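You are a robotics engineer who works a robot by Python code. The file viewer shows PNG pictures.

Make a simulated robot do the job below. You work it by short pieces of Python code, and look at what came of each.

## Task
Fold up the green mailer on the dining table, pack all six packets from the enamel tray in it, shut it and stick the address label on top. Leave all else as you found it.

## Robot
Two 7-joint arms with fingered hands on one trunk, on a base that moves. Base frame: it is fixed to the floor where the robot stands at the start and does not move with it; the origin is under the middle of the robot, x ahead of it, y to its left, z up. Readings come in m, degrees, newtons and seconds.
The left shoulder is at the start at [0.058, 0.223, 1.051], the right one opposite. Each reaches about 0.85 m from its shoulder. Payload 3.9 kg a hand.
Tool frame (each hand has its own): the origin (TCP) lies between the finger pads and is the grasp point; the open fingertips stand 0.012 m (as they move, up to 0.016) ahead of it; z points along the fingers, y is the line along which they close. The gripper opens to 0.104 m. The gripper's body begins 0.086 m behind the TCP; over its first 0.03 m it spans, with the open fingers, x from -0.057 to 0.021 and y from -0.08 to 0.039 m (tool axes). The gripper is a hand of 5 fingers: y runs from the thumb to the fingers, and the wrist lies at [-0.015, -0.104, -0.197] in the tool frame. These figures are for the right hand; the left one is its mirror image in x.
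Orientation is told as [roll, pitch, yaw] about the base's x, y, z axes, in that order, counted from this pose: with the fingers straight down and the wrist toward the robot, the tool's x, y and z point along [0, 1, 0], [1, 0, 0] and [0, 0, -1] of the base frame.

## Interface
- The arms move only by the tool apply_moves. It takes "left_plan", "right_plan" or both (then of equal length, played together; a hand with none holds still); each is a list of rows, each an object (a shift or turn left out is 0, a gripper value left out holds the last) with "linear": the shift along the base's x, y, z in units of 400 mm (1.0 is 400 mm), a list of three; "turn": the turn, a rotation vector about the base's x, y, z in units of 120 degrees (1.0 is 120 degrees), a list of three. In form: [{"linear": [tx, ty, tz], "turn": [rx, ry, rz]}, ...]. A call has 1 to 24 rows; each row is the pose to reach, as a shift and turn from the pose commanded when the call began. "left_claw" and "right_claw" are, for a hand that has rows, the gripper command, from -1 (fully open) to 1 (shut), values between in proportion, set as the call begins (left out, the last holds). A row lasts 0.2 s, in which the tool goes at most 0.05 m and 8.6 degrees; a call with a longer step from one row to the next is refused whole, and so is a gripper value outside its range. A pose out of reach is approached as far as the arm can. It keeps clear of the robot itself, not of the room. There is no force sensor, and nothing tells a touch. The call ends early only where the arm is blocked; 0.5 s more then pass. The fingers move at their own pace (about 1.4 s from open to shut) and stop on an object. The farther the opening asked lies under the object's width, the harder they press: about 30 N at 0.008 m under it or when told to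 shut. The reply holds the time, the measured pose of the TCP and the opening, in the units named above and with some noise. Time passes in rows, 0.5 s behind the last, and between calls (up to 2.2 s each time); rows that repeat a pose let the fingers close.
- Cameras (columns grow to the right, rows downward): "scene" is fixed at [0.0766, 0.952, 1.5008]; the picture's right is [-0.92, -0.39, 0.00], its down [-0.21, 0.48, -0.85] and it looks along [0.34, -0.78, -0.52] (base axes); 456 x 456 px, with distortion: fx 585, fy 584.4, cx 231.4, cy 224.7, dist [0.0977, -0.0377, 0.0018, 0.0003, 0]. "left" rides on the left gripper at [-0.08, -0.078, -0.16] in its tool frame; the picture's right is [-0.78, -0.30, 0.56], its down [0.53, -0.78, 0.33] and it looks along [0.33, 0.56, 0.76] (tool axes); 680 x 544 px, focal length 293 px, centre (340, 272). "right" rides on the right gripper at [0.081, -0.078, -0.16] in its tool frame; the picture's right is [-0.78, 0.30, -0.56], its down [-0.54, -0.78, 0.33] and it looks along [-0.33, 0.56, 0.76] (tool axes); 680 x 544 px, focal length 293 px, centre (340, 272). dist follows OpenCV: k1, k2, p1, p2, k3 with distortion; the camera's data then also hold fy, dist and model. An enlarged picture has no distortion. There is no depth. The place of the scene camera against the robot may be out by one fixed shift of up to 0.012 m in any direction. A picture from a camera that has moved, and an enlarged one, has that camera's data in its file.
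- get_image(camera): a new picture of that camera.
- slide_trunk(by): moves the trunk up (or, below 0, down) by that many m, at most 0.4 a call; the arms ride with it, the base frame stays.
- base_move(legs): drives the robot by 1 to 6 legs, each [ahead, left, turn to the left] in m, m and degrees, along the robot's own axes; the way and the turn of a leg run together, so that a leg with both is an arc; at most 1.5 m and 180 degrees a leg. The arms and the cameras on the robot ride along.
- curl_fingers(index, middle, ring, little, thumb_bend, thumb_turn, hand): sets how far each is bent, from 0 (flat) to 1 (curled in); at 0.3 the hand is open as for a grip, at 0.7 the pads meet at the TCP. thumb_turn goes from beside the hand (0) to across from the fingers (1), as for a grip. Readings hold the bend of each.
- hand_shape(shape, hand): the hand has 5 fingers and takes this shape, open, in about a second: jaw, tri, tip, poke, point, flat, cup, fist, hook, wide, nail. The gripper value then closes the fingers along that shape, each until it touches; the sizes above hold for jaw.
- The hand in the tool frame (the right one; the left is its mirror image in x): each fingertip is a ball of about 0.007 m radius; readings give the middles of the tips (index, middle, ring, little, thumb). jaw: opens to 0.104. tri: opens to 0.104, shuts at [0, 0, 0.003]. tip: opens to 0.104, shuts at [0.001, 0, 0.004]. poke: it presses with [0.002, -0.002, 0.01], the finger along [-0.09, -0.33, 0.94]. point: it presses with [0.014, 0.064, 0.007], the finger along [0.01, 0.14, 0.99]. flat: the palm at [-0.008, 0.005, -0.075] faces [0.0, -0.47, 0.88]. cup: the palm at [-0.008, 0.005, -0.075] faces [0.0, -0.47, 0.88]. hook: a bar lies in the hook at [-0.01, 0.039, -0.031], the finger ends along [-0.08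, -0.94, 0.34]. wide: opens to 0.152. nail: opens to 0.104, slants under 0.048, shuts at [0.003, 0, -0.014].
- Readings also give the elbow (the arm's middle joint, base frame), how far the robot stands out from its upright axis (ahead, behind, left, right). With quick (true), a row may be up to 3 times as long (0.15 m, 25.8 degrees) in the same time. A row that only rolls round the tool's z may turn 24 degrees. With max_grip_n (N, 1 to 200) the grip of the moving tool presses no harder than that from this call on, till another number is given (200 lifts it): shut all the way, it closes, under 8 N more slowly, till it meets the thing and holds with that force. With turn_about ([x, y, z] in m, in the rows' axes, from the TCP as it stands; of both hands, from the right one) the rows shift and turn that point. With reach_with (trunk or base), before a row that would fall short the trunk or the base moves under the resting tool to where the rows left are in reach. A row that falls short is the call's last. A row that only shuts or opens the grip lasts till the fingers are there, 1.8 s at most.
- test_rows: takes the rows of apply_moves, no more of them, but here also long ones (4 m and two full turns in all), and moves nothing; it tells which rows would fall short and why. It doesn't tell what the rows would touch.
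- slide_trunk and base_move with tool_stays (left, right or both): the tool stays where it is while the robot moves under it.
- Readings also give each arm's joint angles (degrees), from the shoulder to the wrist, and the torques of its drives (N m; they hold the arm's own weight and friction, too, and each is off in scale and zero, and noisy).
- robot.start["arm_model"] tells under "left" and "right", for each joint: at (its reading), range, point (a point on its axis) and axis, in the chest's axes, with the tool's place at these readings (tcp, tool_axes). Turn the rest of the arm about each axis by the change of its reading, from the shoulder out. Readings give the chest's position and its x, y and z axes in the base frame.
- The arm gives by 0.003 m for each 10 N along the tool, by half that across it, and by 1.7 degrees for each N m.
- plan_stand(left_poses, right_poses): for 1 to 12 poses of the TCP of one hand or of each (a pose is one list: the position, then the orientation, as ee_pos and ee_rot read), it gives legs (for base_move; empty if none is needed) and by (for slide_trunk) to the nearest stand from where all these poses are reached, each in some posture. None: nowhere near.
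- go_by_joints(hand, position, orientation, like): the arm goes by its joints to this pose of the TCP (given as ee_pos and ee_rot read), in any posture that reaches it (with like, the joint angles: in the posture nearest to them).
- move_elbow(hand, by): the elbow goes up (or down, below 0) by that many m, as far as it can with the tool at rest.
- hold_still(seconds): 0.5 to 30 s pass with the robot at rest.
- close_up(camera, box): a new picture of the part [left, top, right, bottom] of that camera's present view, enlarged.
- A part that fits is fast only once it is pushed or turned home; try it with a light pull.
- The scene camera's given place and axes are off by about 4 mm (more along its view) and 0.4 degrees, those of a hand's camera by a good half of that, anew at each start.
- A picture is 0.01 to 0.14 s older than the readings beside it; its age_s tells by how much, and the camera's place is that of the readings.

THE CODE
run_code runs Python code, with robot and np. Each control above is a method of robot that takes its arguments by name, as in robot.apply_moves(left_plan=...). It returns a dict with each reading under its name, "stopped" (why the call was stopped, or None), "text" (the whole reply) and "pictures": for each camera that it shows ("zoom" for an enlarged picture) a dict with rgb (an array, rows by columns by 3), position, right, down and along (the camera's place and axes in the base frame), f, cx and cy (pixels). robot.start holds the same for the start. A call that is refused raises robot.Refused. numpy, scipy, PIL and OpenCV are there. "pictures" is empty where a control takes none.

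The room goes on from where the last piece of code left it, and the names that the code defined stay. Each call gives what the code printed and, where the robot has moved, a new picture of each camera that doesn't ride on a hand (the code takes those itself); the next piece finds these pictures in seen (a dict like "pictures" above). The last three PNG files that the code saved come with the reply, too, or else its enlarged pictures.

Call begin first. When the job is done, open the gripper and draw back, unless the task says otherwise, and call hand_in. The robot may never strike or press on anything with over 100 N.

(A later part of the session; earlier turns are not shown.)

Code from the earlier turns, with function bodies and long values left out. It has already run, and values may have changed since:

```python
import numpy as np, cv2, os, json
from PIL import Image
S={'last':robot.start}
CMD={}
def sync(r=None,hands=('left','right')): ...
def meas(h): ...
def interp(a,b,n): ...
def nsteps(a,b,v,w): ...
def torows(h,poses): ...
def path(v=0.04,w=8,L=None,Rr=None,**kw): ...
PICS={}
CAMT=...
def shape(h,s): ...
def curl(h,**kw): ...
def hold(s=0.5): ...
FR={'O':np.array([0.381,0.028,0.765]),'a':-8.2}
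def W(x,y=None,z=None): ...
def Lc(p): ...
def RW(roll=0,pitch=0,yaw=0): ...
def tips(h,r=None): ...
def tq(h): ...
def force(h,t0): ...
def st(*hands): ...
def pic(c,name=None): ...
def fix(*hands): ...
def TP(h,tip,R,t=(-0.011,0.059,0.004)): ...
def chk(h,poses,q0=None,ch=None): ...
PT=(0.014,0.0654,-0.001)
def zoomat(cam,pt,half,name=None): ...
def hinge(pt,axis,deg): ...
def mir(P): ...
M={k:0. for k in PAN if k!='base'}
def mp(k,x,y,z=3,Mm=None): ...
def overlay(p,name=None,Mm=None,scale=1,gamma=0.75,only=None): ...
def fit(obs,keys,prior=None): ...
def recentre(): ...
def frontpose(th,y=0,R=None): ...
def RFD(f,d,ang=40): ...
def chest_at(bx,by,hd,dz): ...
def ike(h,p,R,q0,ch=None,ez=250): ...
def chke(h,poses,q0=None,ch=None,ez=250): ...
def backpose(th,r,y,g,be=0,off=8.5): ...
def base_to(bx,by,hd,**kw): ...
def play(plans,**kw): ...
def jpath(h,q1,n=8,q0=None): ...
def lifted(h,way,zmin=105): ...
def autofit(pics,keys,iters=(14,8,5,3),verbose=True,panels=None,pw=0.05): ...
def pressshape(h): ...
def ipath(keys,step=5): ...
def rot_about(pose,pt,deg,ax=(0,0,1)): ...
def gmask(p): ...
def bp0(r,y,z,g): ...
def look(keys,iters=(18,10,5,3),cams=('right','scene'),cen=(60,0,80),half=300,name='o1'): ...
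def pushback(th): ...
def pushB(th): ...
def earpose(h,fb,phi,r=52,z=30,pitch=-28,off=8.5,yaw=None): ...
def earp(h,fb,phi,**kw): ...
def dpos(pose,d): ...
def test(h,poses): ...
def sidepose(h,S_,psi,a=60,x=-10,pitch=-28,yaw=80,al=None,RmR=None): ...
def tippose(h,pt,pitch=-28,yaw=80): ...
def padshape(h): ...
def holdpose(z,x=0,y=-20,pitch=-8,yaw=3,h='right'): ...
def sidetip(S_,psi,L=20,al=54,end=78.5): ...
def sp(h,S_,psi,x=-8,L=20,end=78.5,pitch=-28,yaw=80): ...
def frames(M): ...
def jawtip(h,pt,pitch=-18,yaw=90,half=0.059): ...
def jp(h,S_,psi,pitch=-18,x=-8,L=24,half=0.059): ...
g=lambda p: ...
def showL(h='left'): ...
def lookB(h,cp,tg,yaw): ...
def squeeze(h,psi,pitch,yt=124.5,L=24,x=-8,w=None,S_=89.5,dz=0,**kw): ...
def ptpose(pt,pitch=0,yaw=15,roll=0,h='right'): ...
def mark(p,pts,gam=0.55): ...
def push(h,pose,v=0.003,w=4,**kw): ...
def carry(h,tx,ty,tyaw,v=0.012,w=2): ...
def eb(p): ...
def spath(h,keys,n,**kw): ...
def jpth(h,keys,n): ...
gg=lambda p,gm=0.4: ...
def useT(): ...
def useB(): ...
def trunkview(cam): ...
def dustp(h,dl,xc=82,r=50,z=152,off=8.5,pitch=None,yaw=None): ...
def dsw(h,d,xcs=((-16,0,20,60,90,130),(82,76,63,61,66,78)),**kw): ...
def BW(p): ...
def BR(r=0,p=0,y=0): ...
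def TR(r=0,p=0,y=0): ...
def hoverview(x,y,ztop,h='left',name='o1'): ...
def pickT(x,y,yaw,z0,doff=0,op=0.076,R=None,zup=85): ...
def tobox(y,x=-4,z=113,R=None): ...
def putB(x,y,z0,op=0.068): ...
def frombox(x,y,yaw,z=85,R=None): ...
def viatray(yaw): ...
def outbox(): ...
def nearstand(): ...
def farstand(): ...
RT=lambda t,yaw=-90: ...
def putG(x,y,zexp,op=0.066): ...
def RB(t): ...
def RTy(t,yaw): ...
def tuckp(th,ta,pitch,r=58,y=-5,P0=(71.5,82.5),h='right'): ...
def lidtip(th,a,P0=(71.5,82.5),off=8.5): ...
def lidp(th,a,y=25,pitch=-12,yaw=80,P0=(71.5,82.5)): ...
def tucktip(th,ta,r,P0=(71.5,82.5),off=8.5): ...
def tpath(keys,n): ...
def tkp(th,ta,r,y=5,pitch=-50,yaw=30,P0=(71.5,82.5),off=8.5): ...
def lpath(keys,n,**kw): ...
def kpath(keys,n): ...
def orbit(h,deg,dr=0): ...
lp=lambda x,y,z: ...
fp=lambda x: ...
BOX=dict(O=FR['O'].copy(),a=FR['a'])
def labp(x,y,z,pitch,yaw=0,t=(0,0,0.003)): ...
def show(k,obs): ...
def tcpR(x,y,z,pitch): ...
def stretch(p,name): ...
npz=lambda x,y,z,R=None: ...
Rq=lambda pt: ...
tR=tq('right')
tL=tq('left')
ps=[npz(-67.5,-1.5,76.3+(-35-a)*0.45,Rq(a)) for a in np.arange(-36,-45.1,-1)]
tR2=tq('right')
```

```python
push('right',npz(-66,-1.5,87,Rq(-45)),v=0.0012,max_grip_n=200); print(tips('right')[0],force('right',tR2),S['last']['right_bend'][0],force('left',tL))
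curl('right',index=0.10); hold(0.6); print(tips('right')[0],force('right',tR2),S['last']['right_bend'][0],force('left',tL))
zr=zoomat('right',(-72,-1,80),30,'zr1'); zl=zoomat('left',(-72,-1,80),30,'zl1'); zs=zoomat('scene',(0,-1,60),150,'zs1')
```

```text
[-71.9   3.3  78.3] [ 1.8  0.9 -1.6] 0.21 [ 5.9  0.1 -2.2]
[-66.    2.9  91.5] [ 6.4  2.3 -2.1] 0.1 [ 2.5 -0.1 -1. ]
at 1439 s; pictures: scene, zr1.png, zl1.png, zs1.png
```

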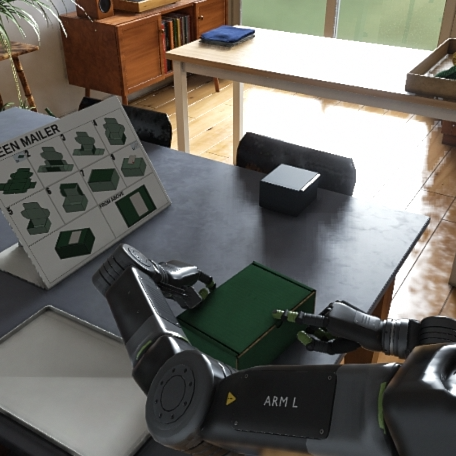

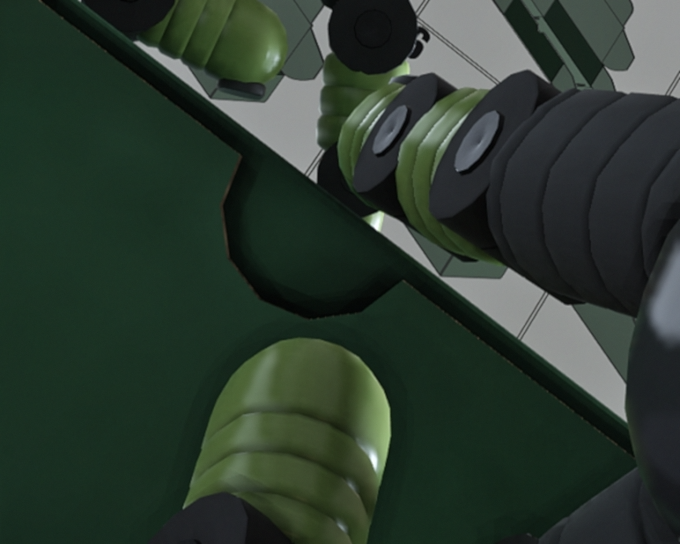

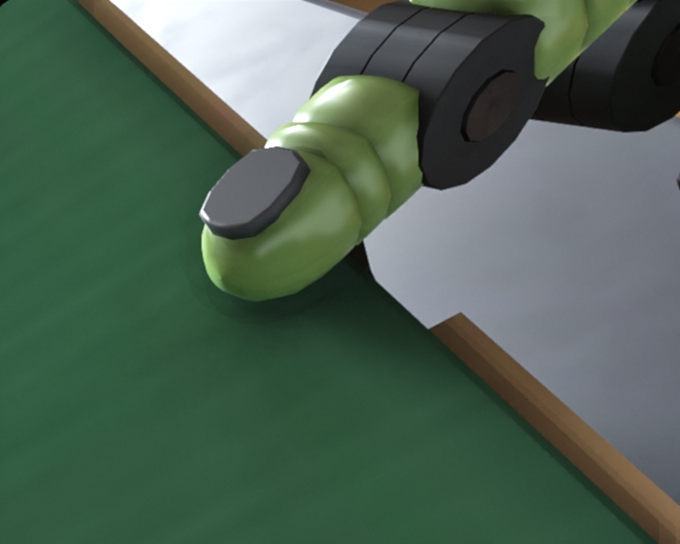

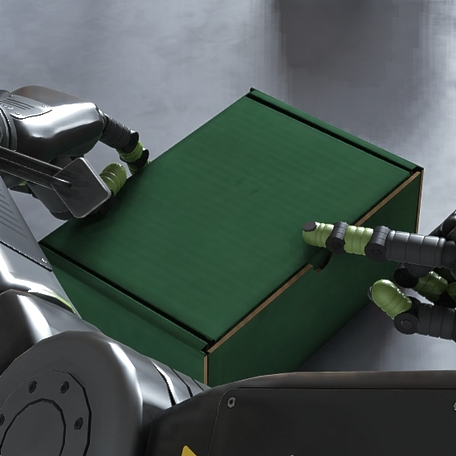

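```python
p,R=meas('right'); show('notchL',[(zr,241,157),(zl,462,313)])
push('right',npz(-80,-1.5,92,Rq(-45)),v=0.004); path(Rr=[npz(-100,-1.5,92,Rq(-40))],v=0.006)
hold(0.5); PN=np.array(S['last']['right_fingertips'][0]); print(PN, tips('right')[0], tips('left')[0],force('left',tL))
zr=zoomat('right',(-72,-1,80),30,'zr1'); zl=zoomat('left',(-72,-1,80),30,'zl1'); zs=zoomat('scene',(0,-1,60),150,'zs1')
```

```text
notchL [-75.2  16.   82.4] tool [27.6 74.3 -7.3] [array([-9.6,  2. ]), array([-5.2, -9.2])]
[ 0.0099  0.0862 -0.0141] [-99.5   1.8 102.5] [76.7  1.9 76.6] [ 1.5  0.6 -0.2]
at 1442 s; pictures: scene, zr1.png, zl1.png, zs1.png
```

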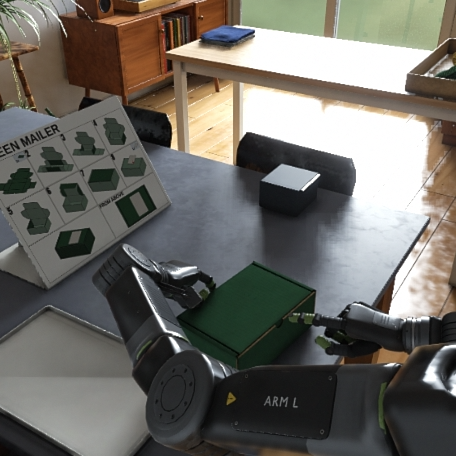

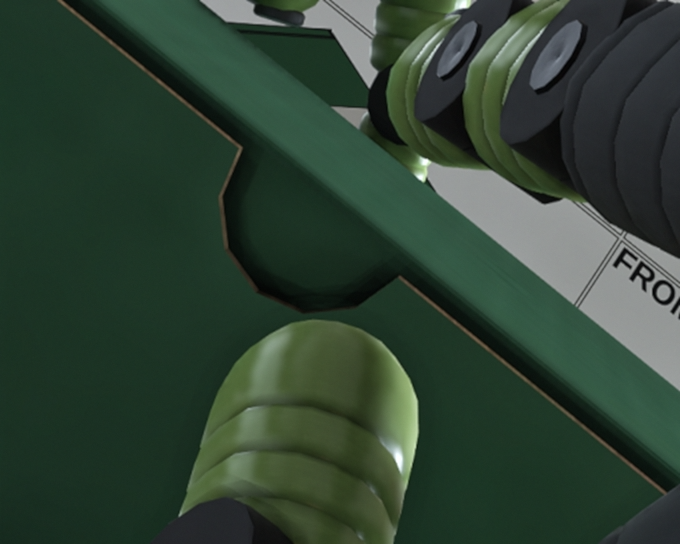

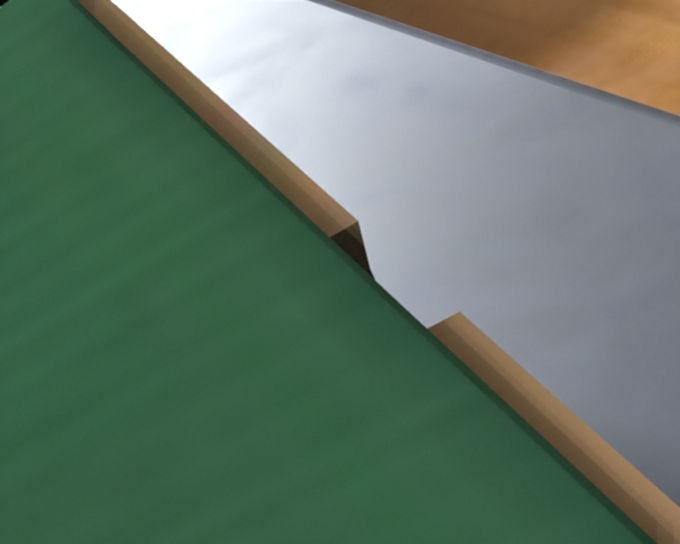

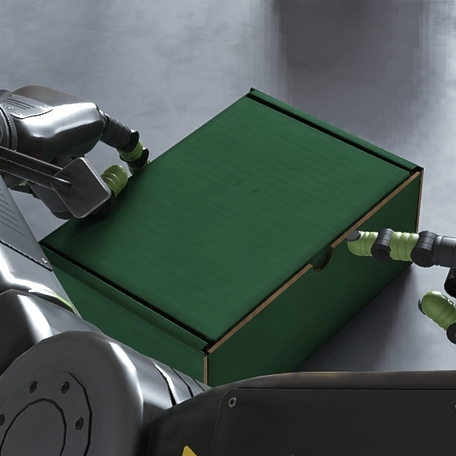

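```python
p,R=meas('right'); show('notchL',[(zr,239,147),(zl,461,313)]); show('notchR',[(zr,401,276),(zl,358,221)])
M['lid']=88.; look(['x','y','yaw'],cams=('left','scene'),cen=(0,0,50),half=170); print(M['x'],M['y'],M['yaw'])
```

```text
notchL [-74.7  17.   83.2] tool [16.6 95.2 19. ] [array([-10.2,   1.7]), array([-6.4, -9.3])]
notchR [-75.5  -5.5  83.2] tool [-4.5 89.3 13.9] [array([-12.2,   3. ]), array([ -6., -11.])]
{'x': -1.7, 'y': 3.8, 'yaw': -2.0} n 410 med 1.23
-1.722174731459292 3.751426001016494 -1.9782207599750299
at 1442 s; pictures: o1.png
```

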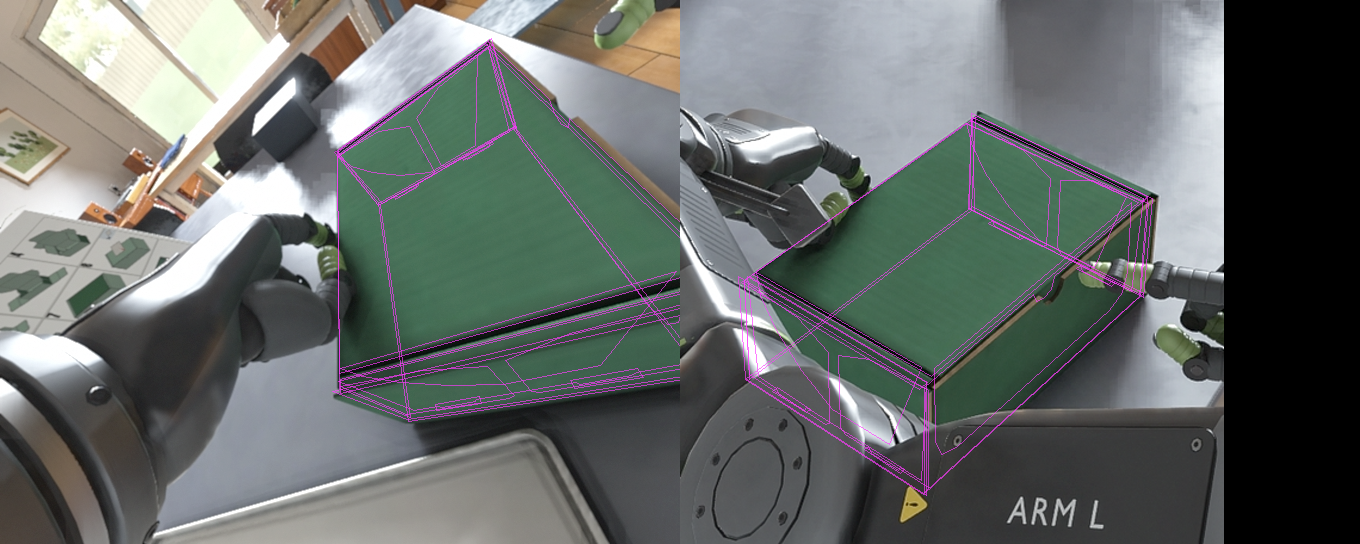

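```python
recentre(); BOX['O']=FR['O'].copy(); BOX['a']=FR['a']
print(tips('left')[0])
push('left',lp(79,0,76),v=0.002)
Rq=lambda pt,yw=10:RW(0,pt,yw)
path(Rr=[npz(-90,0,79.5,Rq(-30))],v=0.006,w=4); fix('right'); hold(0.5); PN=np.array(S['last']['right_fingertips'][0]); path(Rr=[npz(-88,0,79,Rq(-30))],v=0.003); tR=tq('right'); print(tips('right')[0])
for x,z in ((-80,78.5),(-75,78),(-71,78),(-68,78)):
    push('right',npz(x,0,z,Rq(-30)),v=0.002); print(x,z,tips('right')[0],force('right',tR),tips('left')[0],force('left',tL))
zr=zoomat('right',(-72,-1,80),30,'zr1'); zl=zoomat('left',(-72,-1,80),30,'zl1')
```

```text
frame in table coords [-28.  171.4   0. ] -8.677371108739887
[78.5  0.8 76.6]
[-87.5  -0.6  78.4]
-80 78.5 [-78.8  -0.9  78.6] [ 1.6  0.4 -0.7] [76.7  4.6 76. ] [ 0.9 -0.6  1.1]
-75 78 [-77.1  -0.9  78.2] [-4.7 -0.9 -0.4] [79.4  4.9 76.5] [ 4.2  0.1 -0.3]
-71 78 [-75.2  -1.   73.3] [-4.6  0.5  2.2] [81.9  5.1 77.3] [ 5.5  0.7 -0.1]
-68 78 [-72.3  -0.1  78.1] [-9.1 -2.5  2.9] [85.2  7.5 77.7] [10.   1.4 -0.7]
at 1450 s; pictures: scene, zr1.png, zl1.png
```

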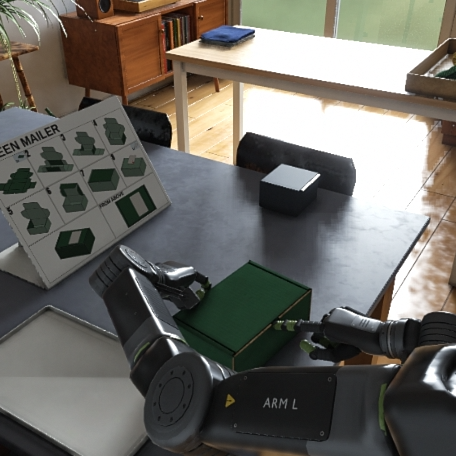

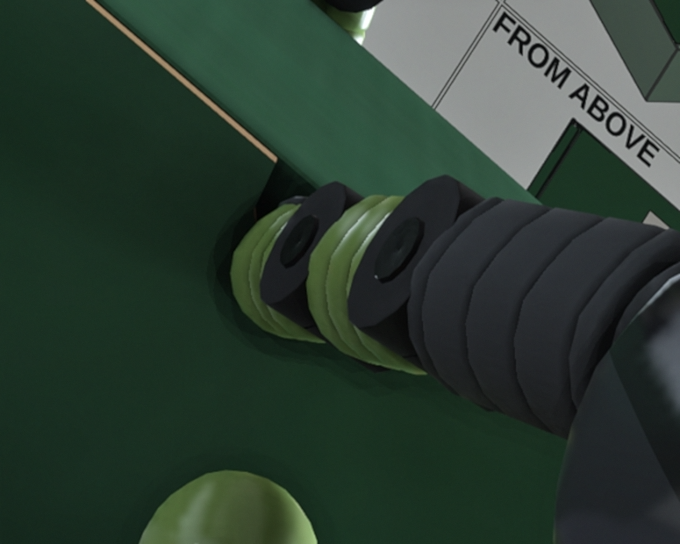

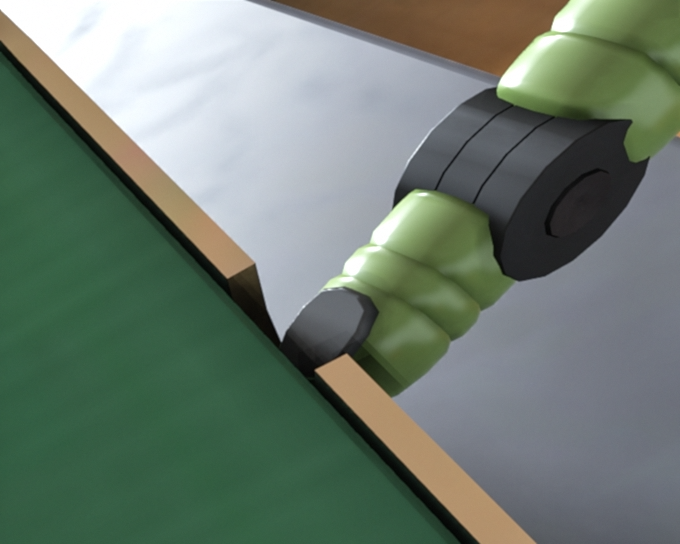

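```python
for x,z in ((-74,78),(-80,79),(-90,80)):
    push('right',npz(x,0,z,Rq(-30)),v=0.0015); print(x,z,tips('right')[0],force('right',tR),tips('left')[0],force('left',tL))
zr=zoomat('right',(-72,-1,80),30,'zr1'); zl=zoomat('left',(-72,-1,80),30,'zl1')
M['lid']=90.; look(['x','y','yaw'],cams=('left','scene'),cen=(0,0,50),half=170); print(M['x'],M['y'],M['yaw'])
```

```text
-74 78 [-78.4  -1.9  75.4] [-2.8 -1.9  2.1] [80.8  6.3 76.5] [ 7.6  0.8 -0.3]
-80 79 [-78.9  -1.3  81.3] [ 0.3 -0.   0.3] [77.8  5.9 76.1] [3.  0.8 1.5]
-90 80 [-88.5   0.   80.4] [ 2.1  0.7 -1. ] [77.4  5.8 76.3] [ 3.5 -0.2  0.1]
{'x': -0.6, 'y': -0.3, 'yaw': 1.6} n 391 med 0.88
-0.6449042128614948 -0.29292762612851314 1.5733019015989118
at 1455 s; pictures: scene, zr1.png, zl1.png, o1.png
```

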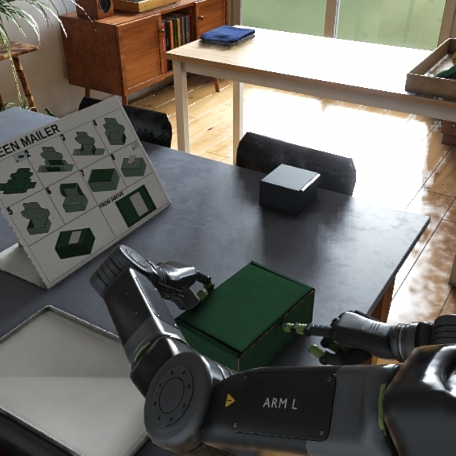

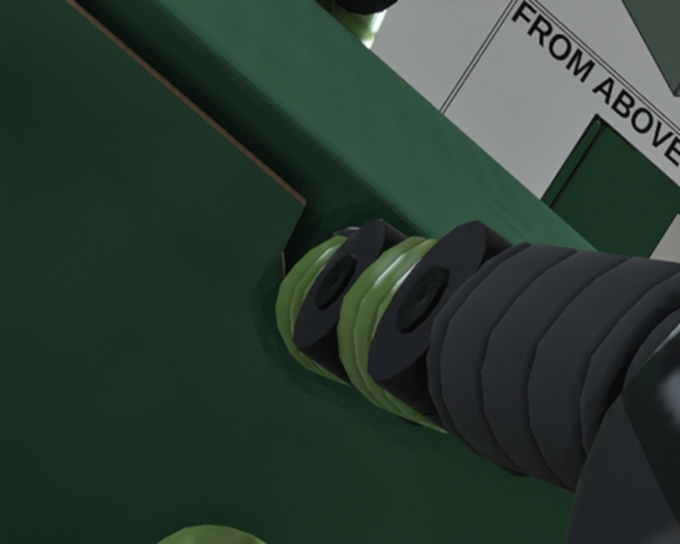

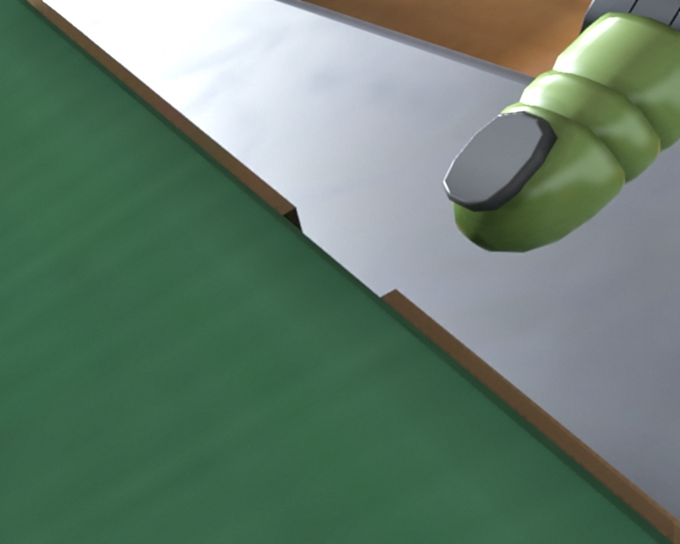

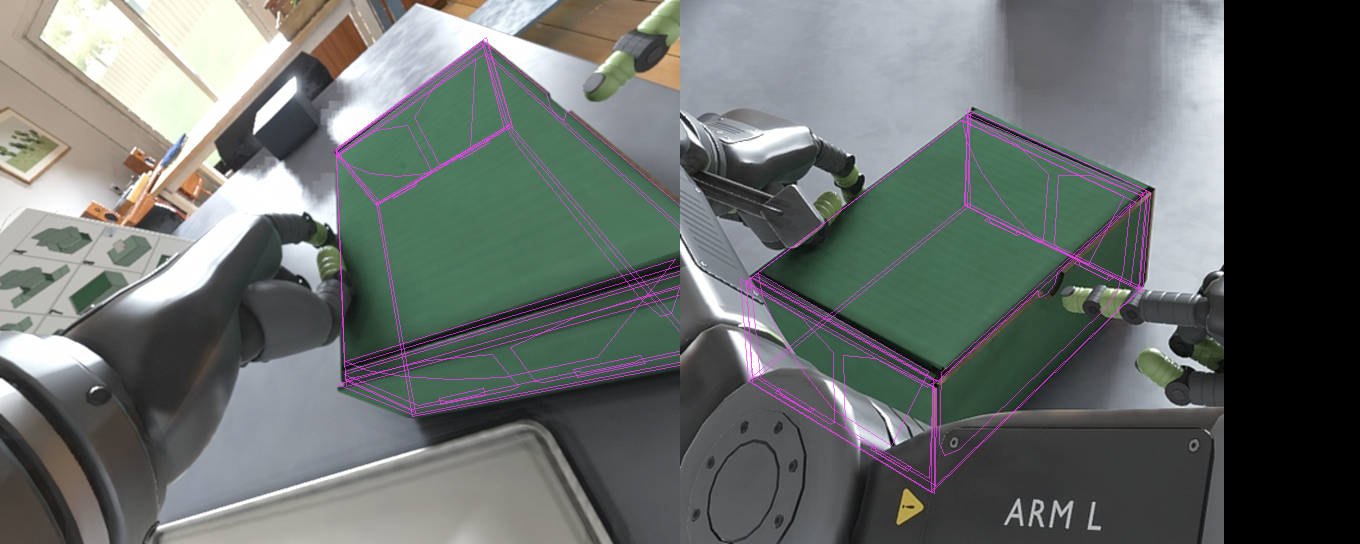

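```python
recentre(); BOX['O']=FR['O'].copy(); BOX['a']=FR['a']
def push2(L,Rr,v=0.002,w=3):
    n=max(nsteps(CMD['left'],L,v,w),nsteps(CMD['right'],Rr,v,w))
    r=robot.apply_moves(left_plan=torows('left',interp(CMD['left'],L,n)),right_plan=torows('right',interp(CMD['right'],Rr,n))); S['last']=r; CMD['left']=L; CMD['right']=Rr
    if r['stopped']: print('STOPPED',r['stopped']); sync(r)
def rp(): print(tips('right')[0],force('right',tR),S['last']['right_bend'][0],'|',tips('left')[0],force('left',tL))
push2(lp(80,-1,76),npz(-80,0,81.5,Rq(-32))); rp()
push2(lp(78,-1,76),npz(-76,0,81.5,Rq(-32))); rp()
push2(lp(76.5,-1,76),npz(-74,0,81.5,Rq(-32))); rp()
def arc(z,pre=3): return 71.5-np.sqrt(148.5**2-(z-81)**2)+pre
for z,pt in ((87,-35),(93,-38),(100,-41)):
    push('right',npz(arc(z-4),0,z,Rq(pt)),v=0.0015); rp()
zr=zoomat('right',(-72,-1,90),35,'zr1'); zl=zoomat('left',(-72,-1,90),35,'zl1'); zs=zoomat('scene',(0,-1,60),150,'zs1')
```

```text
frame in table coords [-28.7 171.2   0. ] -7.1040692071409755
[-77.1  -1.2  81.2] [ 1.2  0.7 -0.3] 0.09 | [77.8  3.  76.1] [0.4 2.  0.9]
[-76.9  -0.5  78.9] [-0.3  1.2 -2.2] 0.09 | [78.7  2.5 77.3] [2.  0.6 0.2]
[-76.2  -3.1  85.9] [-5.7 -0.5  0.1] 0.06 | [80.6  2.1 78.4] [6.3 0.8 0.1]
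[-75.2   0.2  97.4] [-4.8 -1.5  0.4] 0.02 | [78.4  2.5 77.5] [6.3 1.1 1.9]
[-74.2   5.3 111.9] [ 1.3  0.3 -0.3] 0.0 | [76.1  2.9 77.6] [4.4 0.2 2.6]
[-74.7   6.6 125.7] [-0.5 -0.8  0.3] 0.0 | [76.1  4.6 78.6] [2.8 0.9 1.8]
at 1462 s; pictures: scene, zr1.png, zl1.png, zs1.png
```

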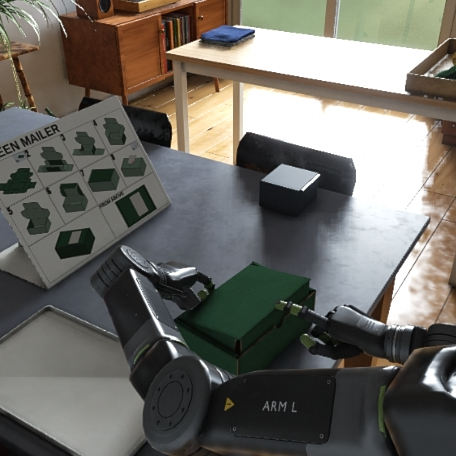

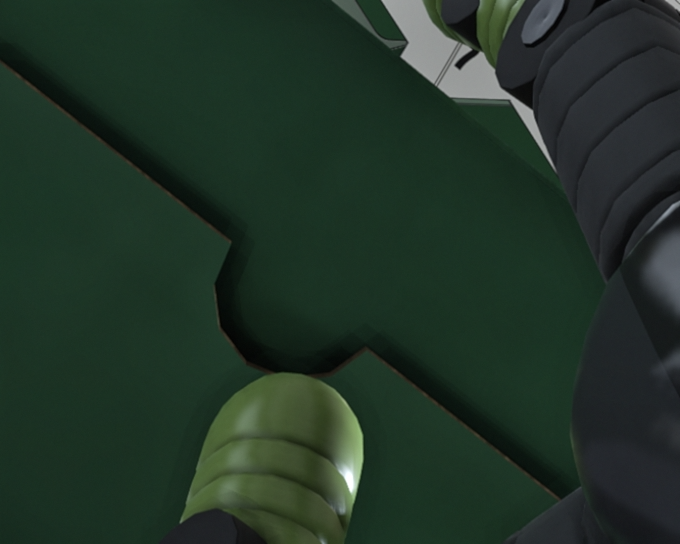

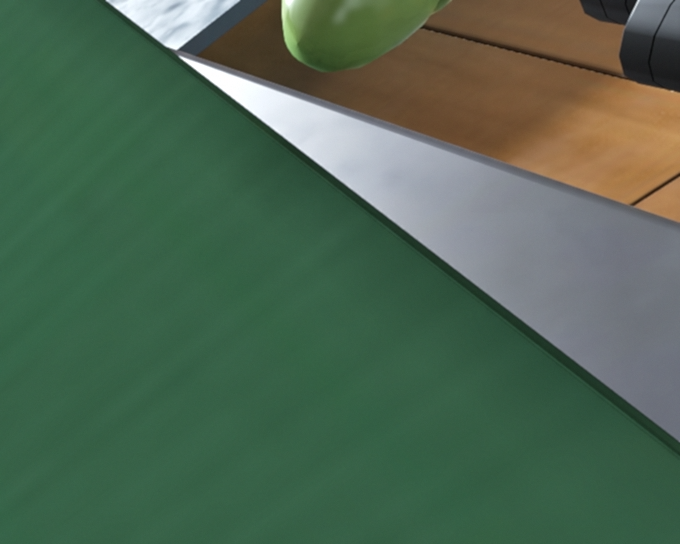

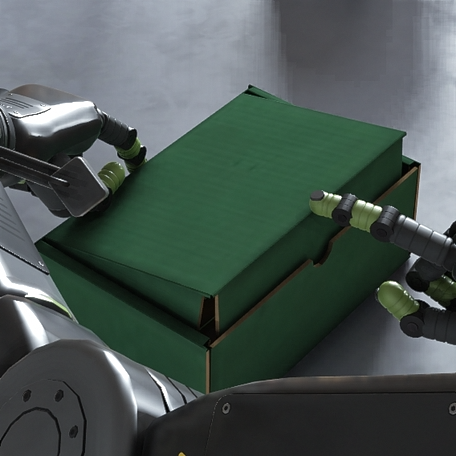

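```python
path(Rr=[npz(-110,0,105,Rq(-41))],v=0.006)
shape('right','point'); hold(1); PN=np.array(S['last']['right_fingertips'][0]); print(PN,tips('right')[0])
M['lid']=77.; M['tuck']=100.; M['F']=89.
look(['x','y','yaw','lid','tuck'],cams=('right','scene'),cen=(0,0,60),half=150); print({k:round(float(M[k]),1) for k in ('x','y','yaw','lid','tuck')})
zs=zoomat('scene',(-62,100,92),45,'zs1'); Image.fromarray((255*(zs['rgb']/255)**0.45).astype(np.uint8)).save('zs1.png')
```

```text
[ 0.0144  0.0615 -0.0001] [-119.2    1.6   77. ]
{'x': -1.1, 'y': 0.5, 'yaw': -1.4, 'lid': 75.1, 'tuck': 87.9} n 391 med 1.15
{'x': -1.1, 'y': 0.5, 'yaw': -1.4, 'lid': 75.1, 'tuck': 87.9}
at 1466 s; pictures: scene, o1.png, zs1.png
```

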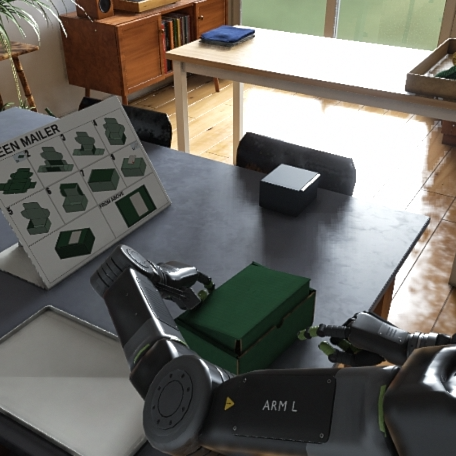

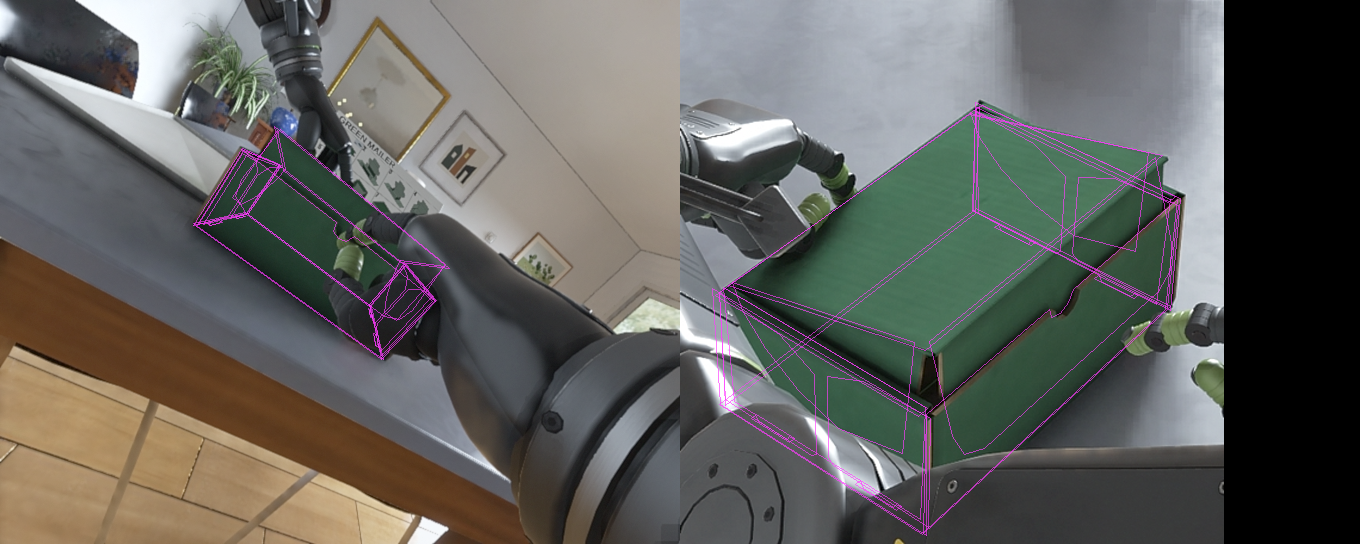

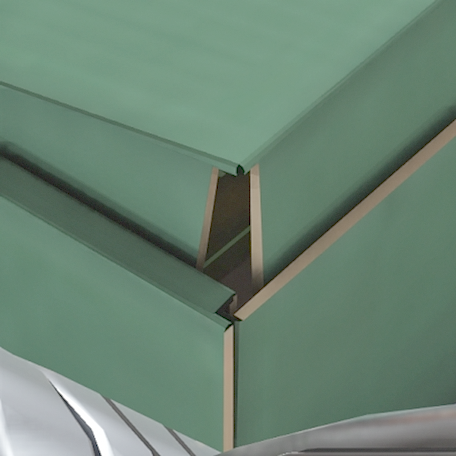

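```python
recentre(); BOX['O']=FR['O'].copy(); BOX['a']=FR['a']
push('left',lp(90,-1,78),v=0.002); path(L=[lp(95,0,130),lp(95,60,190)],v=0.015)
def campose(h,c,pitch,yaw,roll=0):
    R=RW(roll,pitch,yaw); return W(c)-R@CAMT[h][0],R
pc=campose('right',(-125,-225,118),-52,38); print(Lc(pc[0]))
way=[(W(-160,-60,110),RW(0,-45,15)),(W(-110,-200,120),RW(0,-48,25)),pc]
chk('right',way,S['last']['right_joint angles']); test('right',way)
```

```text
frame in table coords [-29.7 171.8   0. ] -8.542585844658884
[  62.1 -181.6   81. ]
   [-160.  -60.  110.] [-20.  24. -21. 129. -19. -21.  32.] 15 0.0 elbow [-635.3 -257.3  144.1]
   [-110. -200.  120.] [-11.  53. -14. 112.  -4.   6.  49.] 32 0.0 elbow [-582.7 -396.3  234. ]
   [  62.1 -181.6   81. ] [ 34.  36. -41.  60. -20.  36.  65.] 58 0.0 elbow [-390.2 -337.6  213.1]
every row is in reach
at 1471 s; pictures: scene
```

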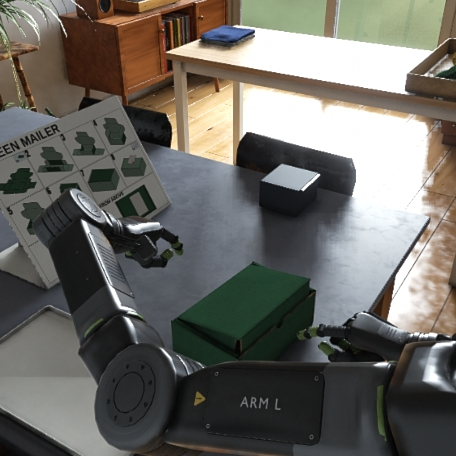

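```python
shape('right','fist'); path(Rr=way,v=0.025); st('right')
pr=pic('right','r1'); print(Lc(pr['position']))
def gam(p,name,gm=0.4): Image.fromarray((255*(p['rgb']/255)**gm).astype(np.uint8)).save(name+'.png')
zr=zoomat('right',(-62,-100,95),25,'zr1'); gam(zr,'zr1')
```

```text
R tcp [  64.8 -183.    81.1] rpy [  0.5 -51.7  37.6] err [ 2.8 -1.4  0.1] w 0.0 bend [1.0, 1.0, 1.0, 1.0, 0.85, 0.85] q [ 39  40 -53  61  -5  34  56]
[-124.5 -227.8  120.5]
at 1476 s; pictures: scene, r1.png, zr1.png
```

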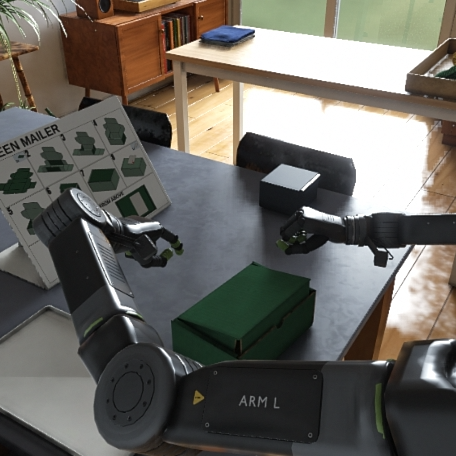

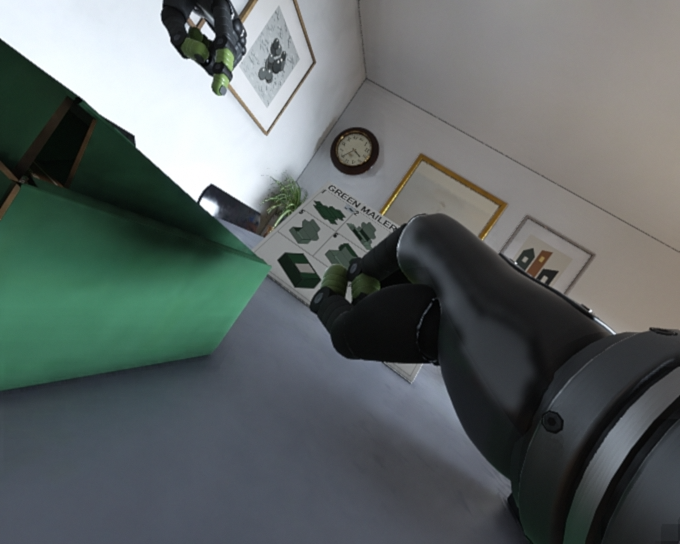

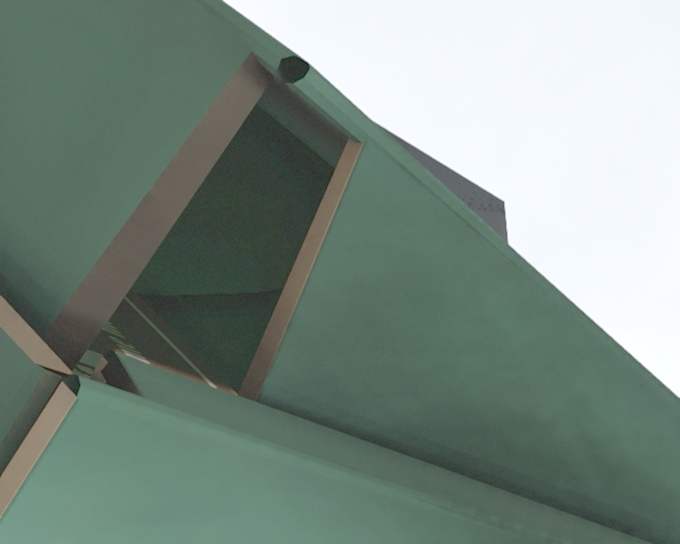

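```python
ims=[]
for c in [(-125,-225,150),(-105,-230,150),(-150,-215,150)]:
    path(Rr=[campose('right',c,-52,38)],v=0.02); z=zoomat('right',(-60,-100,96),16); PICS['in%d'%len(ims)]=z; ims.append(z)
for i,z in enumerate(ims): gam(z,'in%d'%i,0.35)
```

```text
at 1480 s; pictures: scene, in0.png, in1.png, in2.png
```

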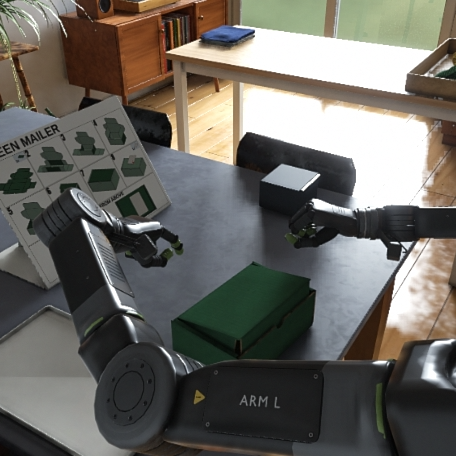

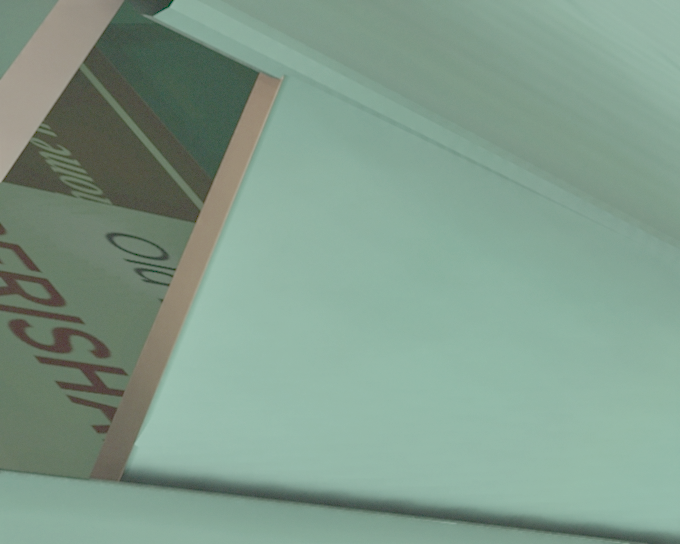

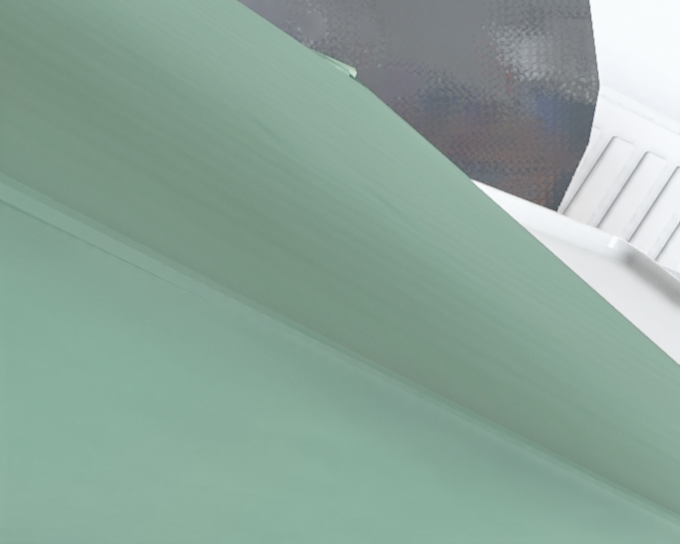

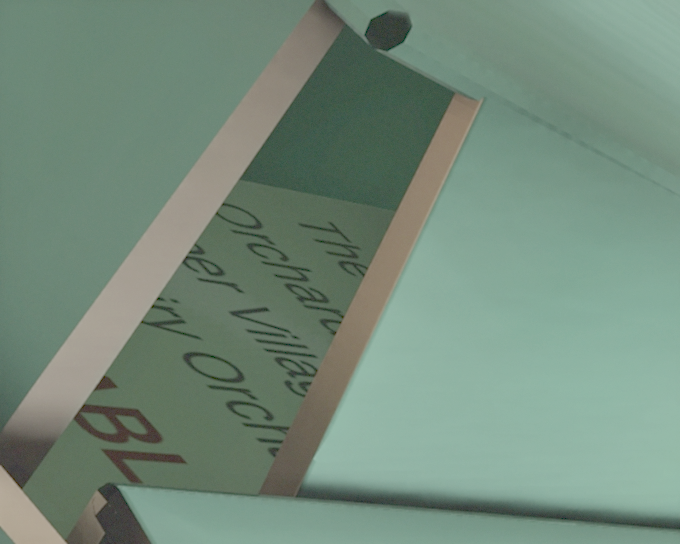

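```python
path(Rr=[(W(-110,-200,130),RW(0,-48,25)),(W(-150,-50,90),RW(0,-55,15))],L=[lp(95,20,150),lp(92,-1,100)],v=0.025)
shape('right','point'); hold(0.5); PN=np.array(S['last']['right_fingertips'][0]); print(PN)
Rq=lambda pt,yw=12:RW(0,pt,yw)
path(Rr=[npz(-88,0,108,Rq(-58))],L=[lp(88,-1,76)],v=0.008); fix('right','left'); tR=tq('right'); tL=tq('left'); rp(); st()
zr=zoomat('right',(-70,-1,105),45,'zr1'); zl=zoomat('left',(-70,-1,110),45,'zl1'); zs=zoomat('scene',(0,-1,80),150,'zs1')
```

```text
[0.0141 0.062  0.0002]
[-87.5  -0.1 107.8] [0. 0. 0.] 0.29 | [88.   3.7 74.3] [0. 0. 0.]
L tcp [89.2 64.9 62. ] rpy [  0.  -12.2 -78.2] err [0.5 0.6 0.6] w 0.0003 bend [0.29, 1.0, 1.0, 1.0, 0.99, 0.87] q [ 59  10 -47  40  88 -60 -68]
R tcp [-116.5  -21.1   55.2] rpy [ -0.6 -58.3  12.6] err [ 0.9 -0.4 -0.3] w 0.0959 bend [0.29, 1.0, 1.0, 1.0, 0.99, 0.87] q [-19   0 -14 104 -25  12  20]
at 1488 s; pictures: scene, zr1.png, zl1.png, zs1.png
```

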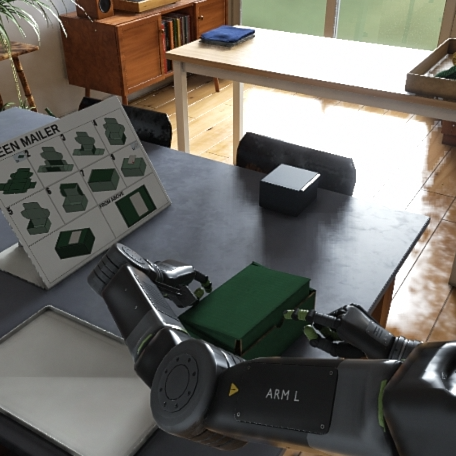

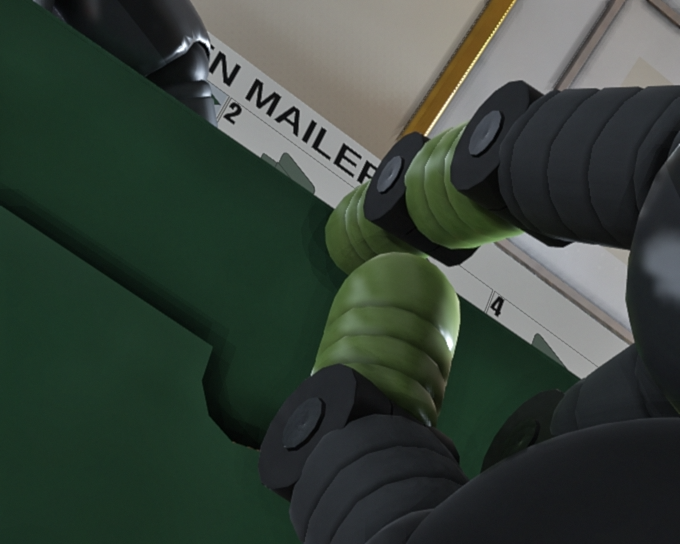

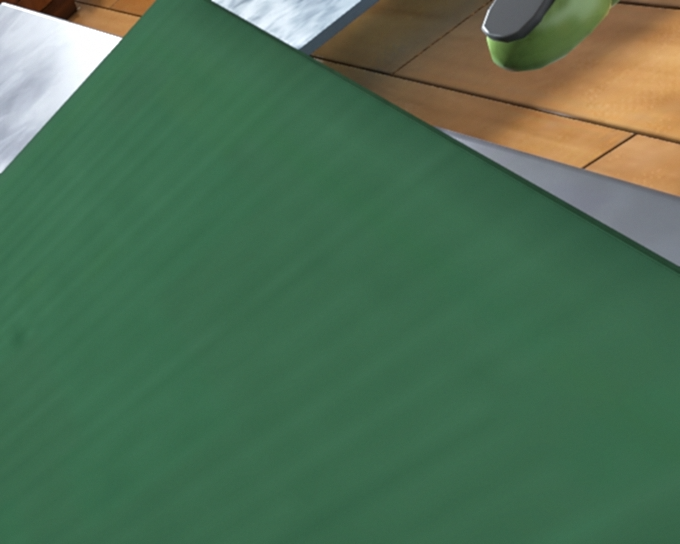

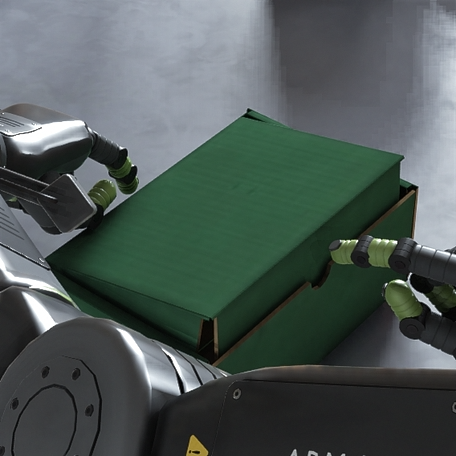

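```python
push2(lp(82,-2,76),npz(-76,0,106,Rq(-58)),v=0.003); rp()
push2(lp(79.5,-2,76),npz(-73,0,106,Rq(-58))); rp()
push2(lp(77,-2,76),npz(-70.5,0,106,Rq(-58))); rp()
def arcp(a,rho): return 71.5-rho*np.cos(np.radians(a)),81+rho*np.sin(np.radians(a))
rho=np.hypot(142,25); a0=np.degrees(np.arctan2(25,142)); print(rho,a0)
for a in (a0+3,a0+6,a0+9,a0+13):
    x,z=arcp(a,rho); push('right',npz(x,0,z,Rq(-58)),v=0.002); print(round(x,1),round(z,1),end=' '); rp()
zr=zoomat('right',(-62,-1,120),55,'zr1'); zs=zoomat('scene',(0,-1,80),150,'zs1')
```

```text
[-77.5  -0.4 105.9] [-3.2 -0.6  0.1] 0.29 | [82.9  2.6 75.3] [ 1.9 -2.6  0.8]
[-74.9  -0.5 107.1] [-7.6 -0.3  0.7] 0.29 | [80.6  1.7 76.7] [ 2.2 -1.8  2.5]
[-74.   -1.7 108.9] [-11.9  -2.1   1.9] 0.29 | [79.8 -0.6 78.5] [ 3.3 -1.4  3.6]
144.183910336764 9.984960204643333
-69.0 113.4 [-71.5  -1.1 117.6] [-7.6 -0.7  0.5] 0.28 | [80.5  0.5 79.4] [ 5.3 -1.6  3.8]
-67.1 120.7 [-70.8  -1.2 124.5] [-10.4  -3.    1.9] 0.28 | [79.  -0.4 79.3] [ 5.1 -0.3  5.3]
-64.8 127.9 [-67.3  -1.9 127.3] [-10.5  -0.7   1.4] 0.3 | [78.4 -1.4 79.5] [ 5.9 -1.3  4.8]
-61.2 137.3 [-62.5   0.  138. ] [-7.9 -1.2  0. ] 0.3 | [78.3 -1.2 79.7] [ 3.6 -0.9  7.1]
at 1496 s; pictures: scene, zr1.png, zs1.png
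```

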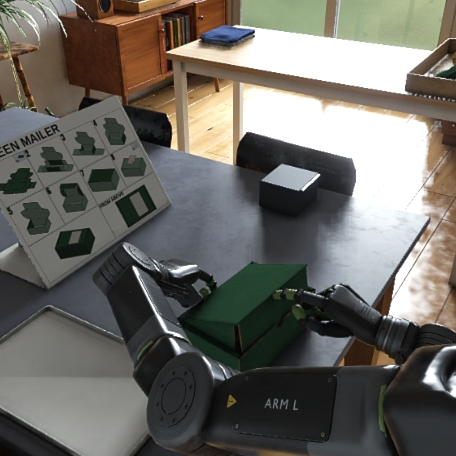

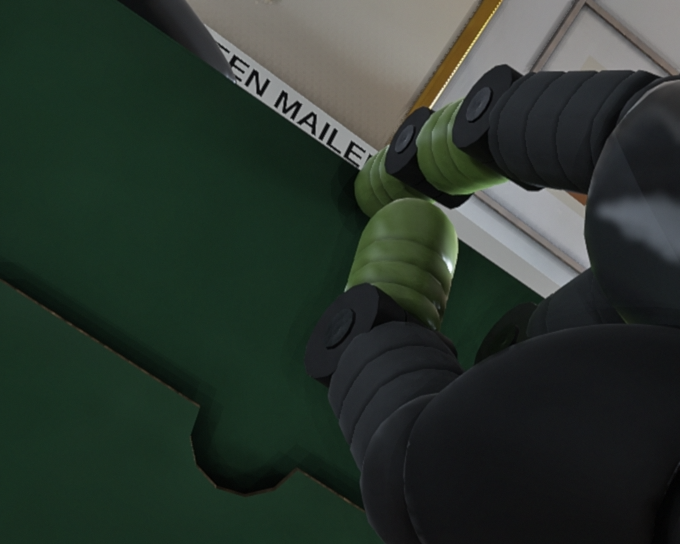

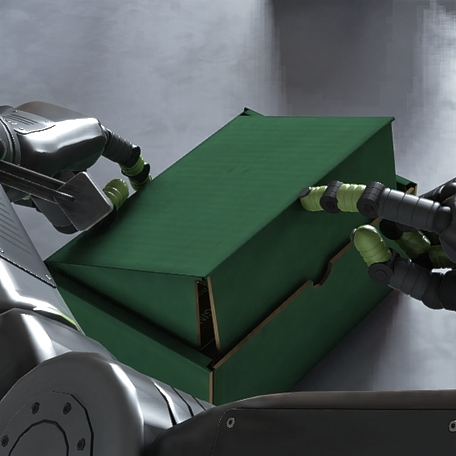

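```python
push('left',lp(77.5,-2,73.5),v=0.002); rp()
for a in (27,31,35,39):
    x,z=arcp(a,rho+0.5); push('right',npz(x,0,z,Rq(-58+(a-23))),v=0.002,w=2); print(round(x,1),round(z,1),end=' '); rp()
zr=zoomat('right',(-55,-1,120),80,'zr1'); zs=zoomat('scene',(0,-1,90),150,'zs1')
```

```text
[-62.9  -0.8 139.8] [-5.5 -0.3  0. ] 0.28 | [79.7 -1.8 78.3] [ 0.5 -2.9  7.1]
-57.4 146.7 [-58.4  -0.5 147.1] [-4.1  0.4  0.1] 0.29 | [77.3 -1.5 77.3] [-0.7 -2.   6.3]
-52.5 155.5 [-54.4   0.5 155.8] [-5.6  0.8  0. ] 0.29 | [77.7 -1.4 76.9] [ 0.3 -1.6  5.4]
-47.0 164.0 [-47.5  -0.5 163.2] [-6.9  1.1  0.2] 0.29 | [77.5 -1.3 76.8] [-0.2 -1.4  5.7]
-40.9 172.1 [-41.7  -2.2 172.9] [-7.3  1.1  0.6] 0.29 | [77.7  0.  76.9] [-0.9 -1.3  7.1]
at 1504 s; pictures: scene, zr1.png, zs1.png
```

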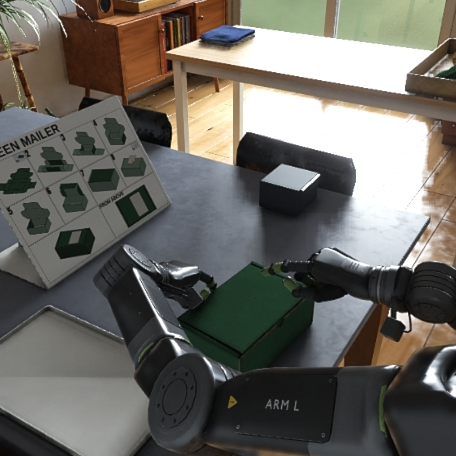

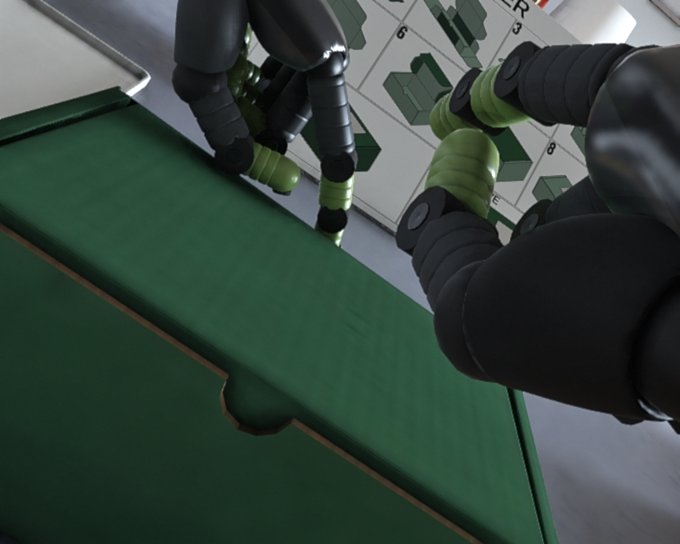

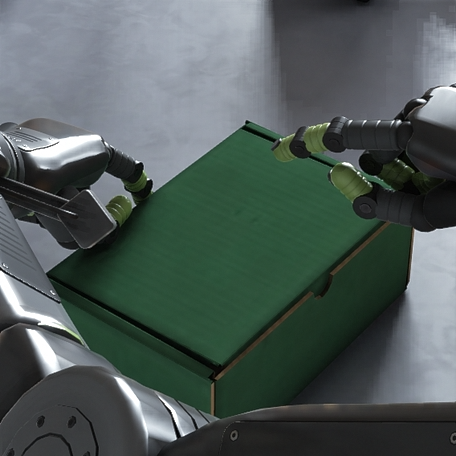

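```python
push('left',lp(84,-2,84),v=0.003); rp(); push('left',lp(92,-2,105),v=0.006); rp()
path(Rr=[npz(-110,0,150,Rq(-50))],v=0.015)
Rb=RW(0,4,-95); bp=lambda x,y,z:(TP('left',(x,y,z),Rb,PT),Rb)
chk('left',[bp(95,0,110),bp(80,0,74)],S['last']['left_joint angles']); test('left',[bp(95,0,110),bp(80,0,74)])
M['lid']=87.; M['tuck']=92.
look(['x','y','yaw'],cams=('right','scene'),cen=(0,0,60),half=150); print({k:round(float(M[k]),1) for k in ('x','y','yaw','lid','tuck')})
```

```text
[-41.6  -2.1 172.4] [-6.9  1.3  0.4] 0.29 | [82.4  1.9 80.6] [-1.2 -1.6 -2.3]
[-41.6  -2.1 172.3] [-8.6  0.6  1.1] 0.29 | [ 91.8   2.1 101.7] [-0.6 -2.2 -3.4]
   [114.6  63.8 113.6] [ 79.  -5. -58.   7.  89. -73. -85.] 5 0.0169 elbow [-177.1  227.2  374. ]
   [99.6 63.8 77.6] [ 76.  -5. -56.   7.  87. -71. -87.] 5 0.0123 elbow [-181.4  226.5  355.3]
left hand would fall short: row 1, 2 (row 1: the arm is stretched; short by 0.014 m and 10.0 degrees; the last pose is in reach with the trunk moved by -0.15 m; with reach_with the robot looks for a place from which the rows are in reach)
{'x': -0.4, 'y': -0.9, 'yaw': 1.6} n 502 med 1.19
{'x': -0.4, 'y': -0.9, 'yaw': 1.6, 'lid': 87.0, 'tuck': 92.0}
at 1508 s; pictures: scene, o1.png
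```

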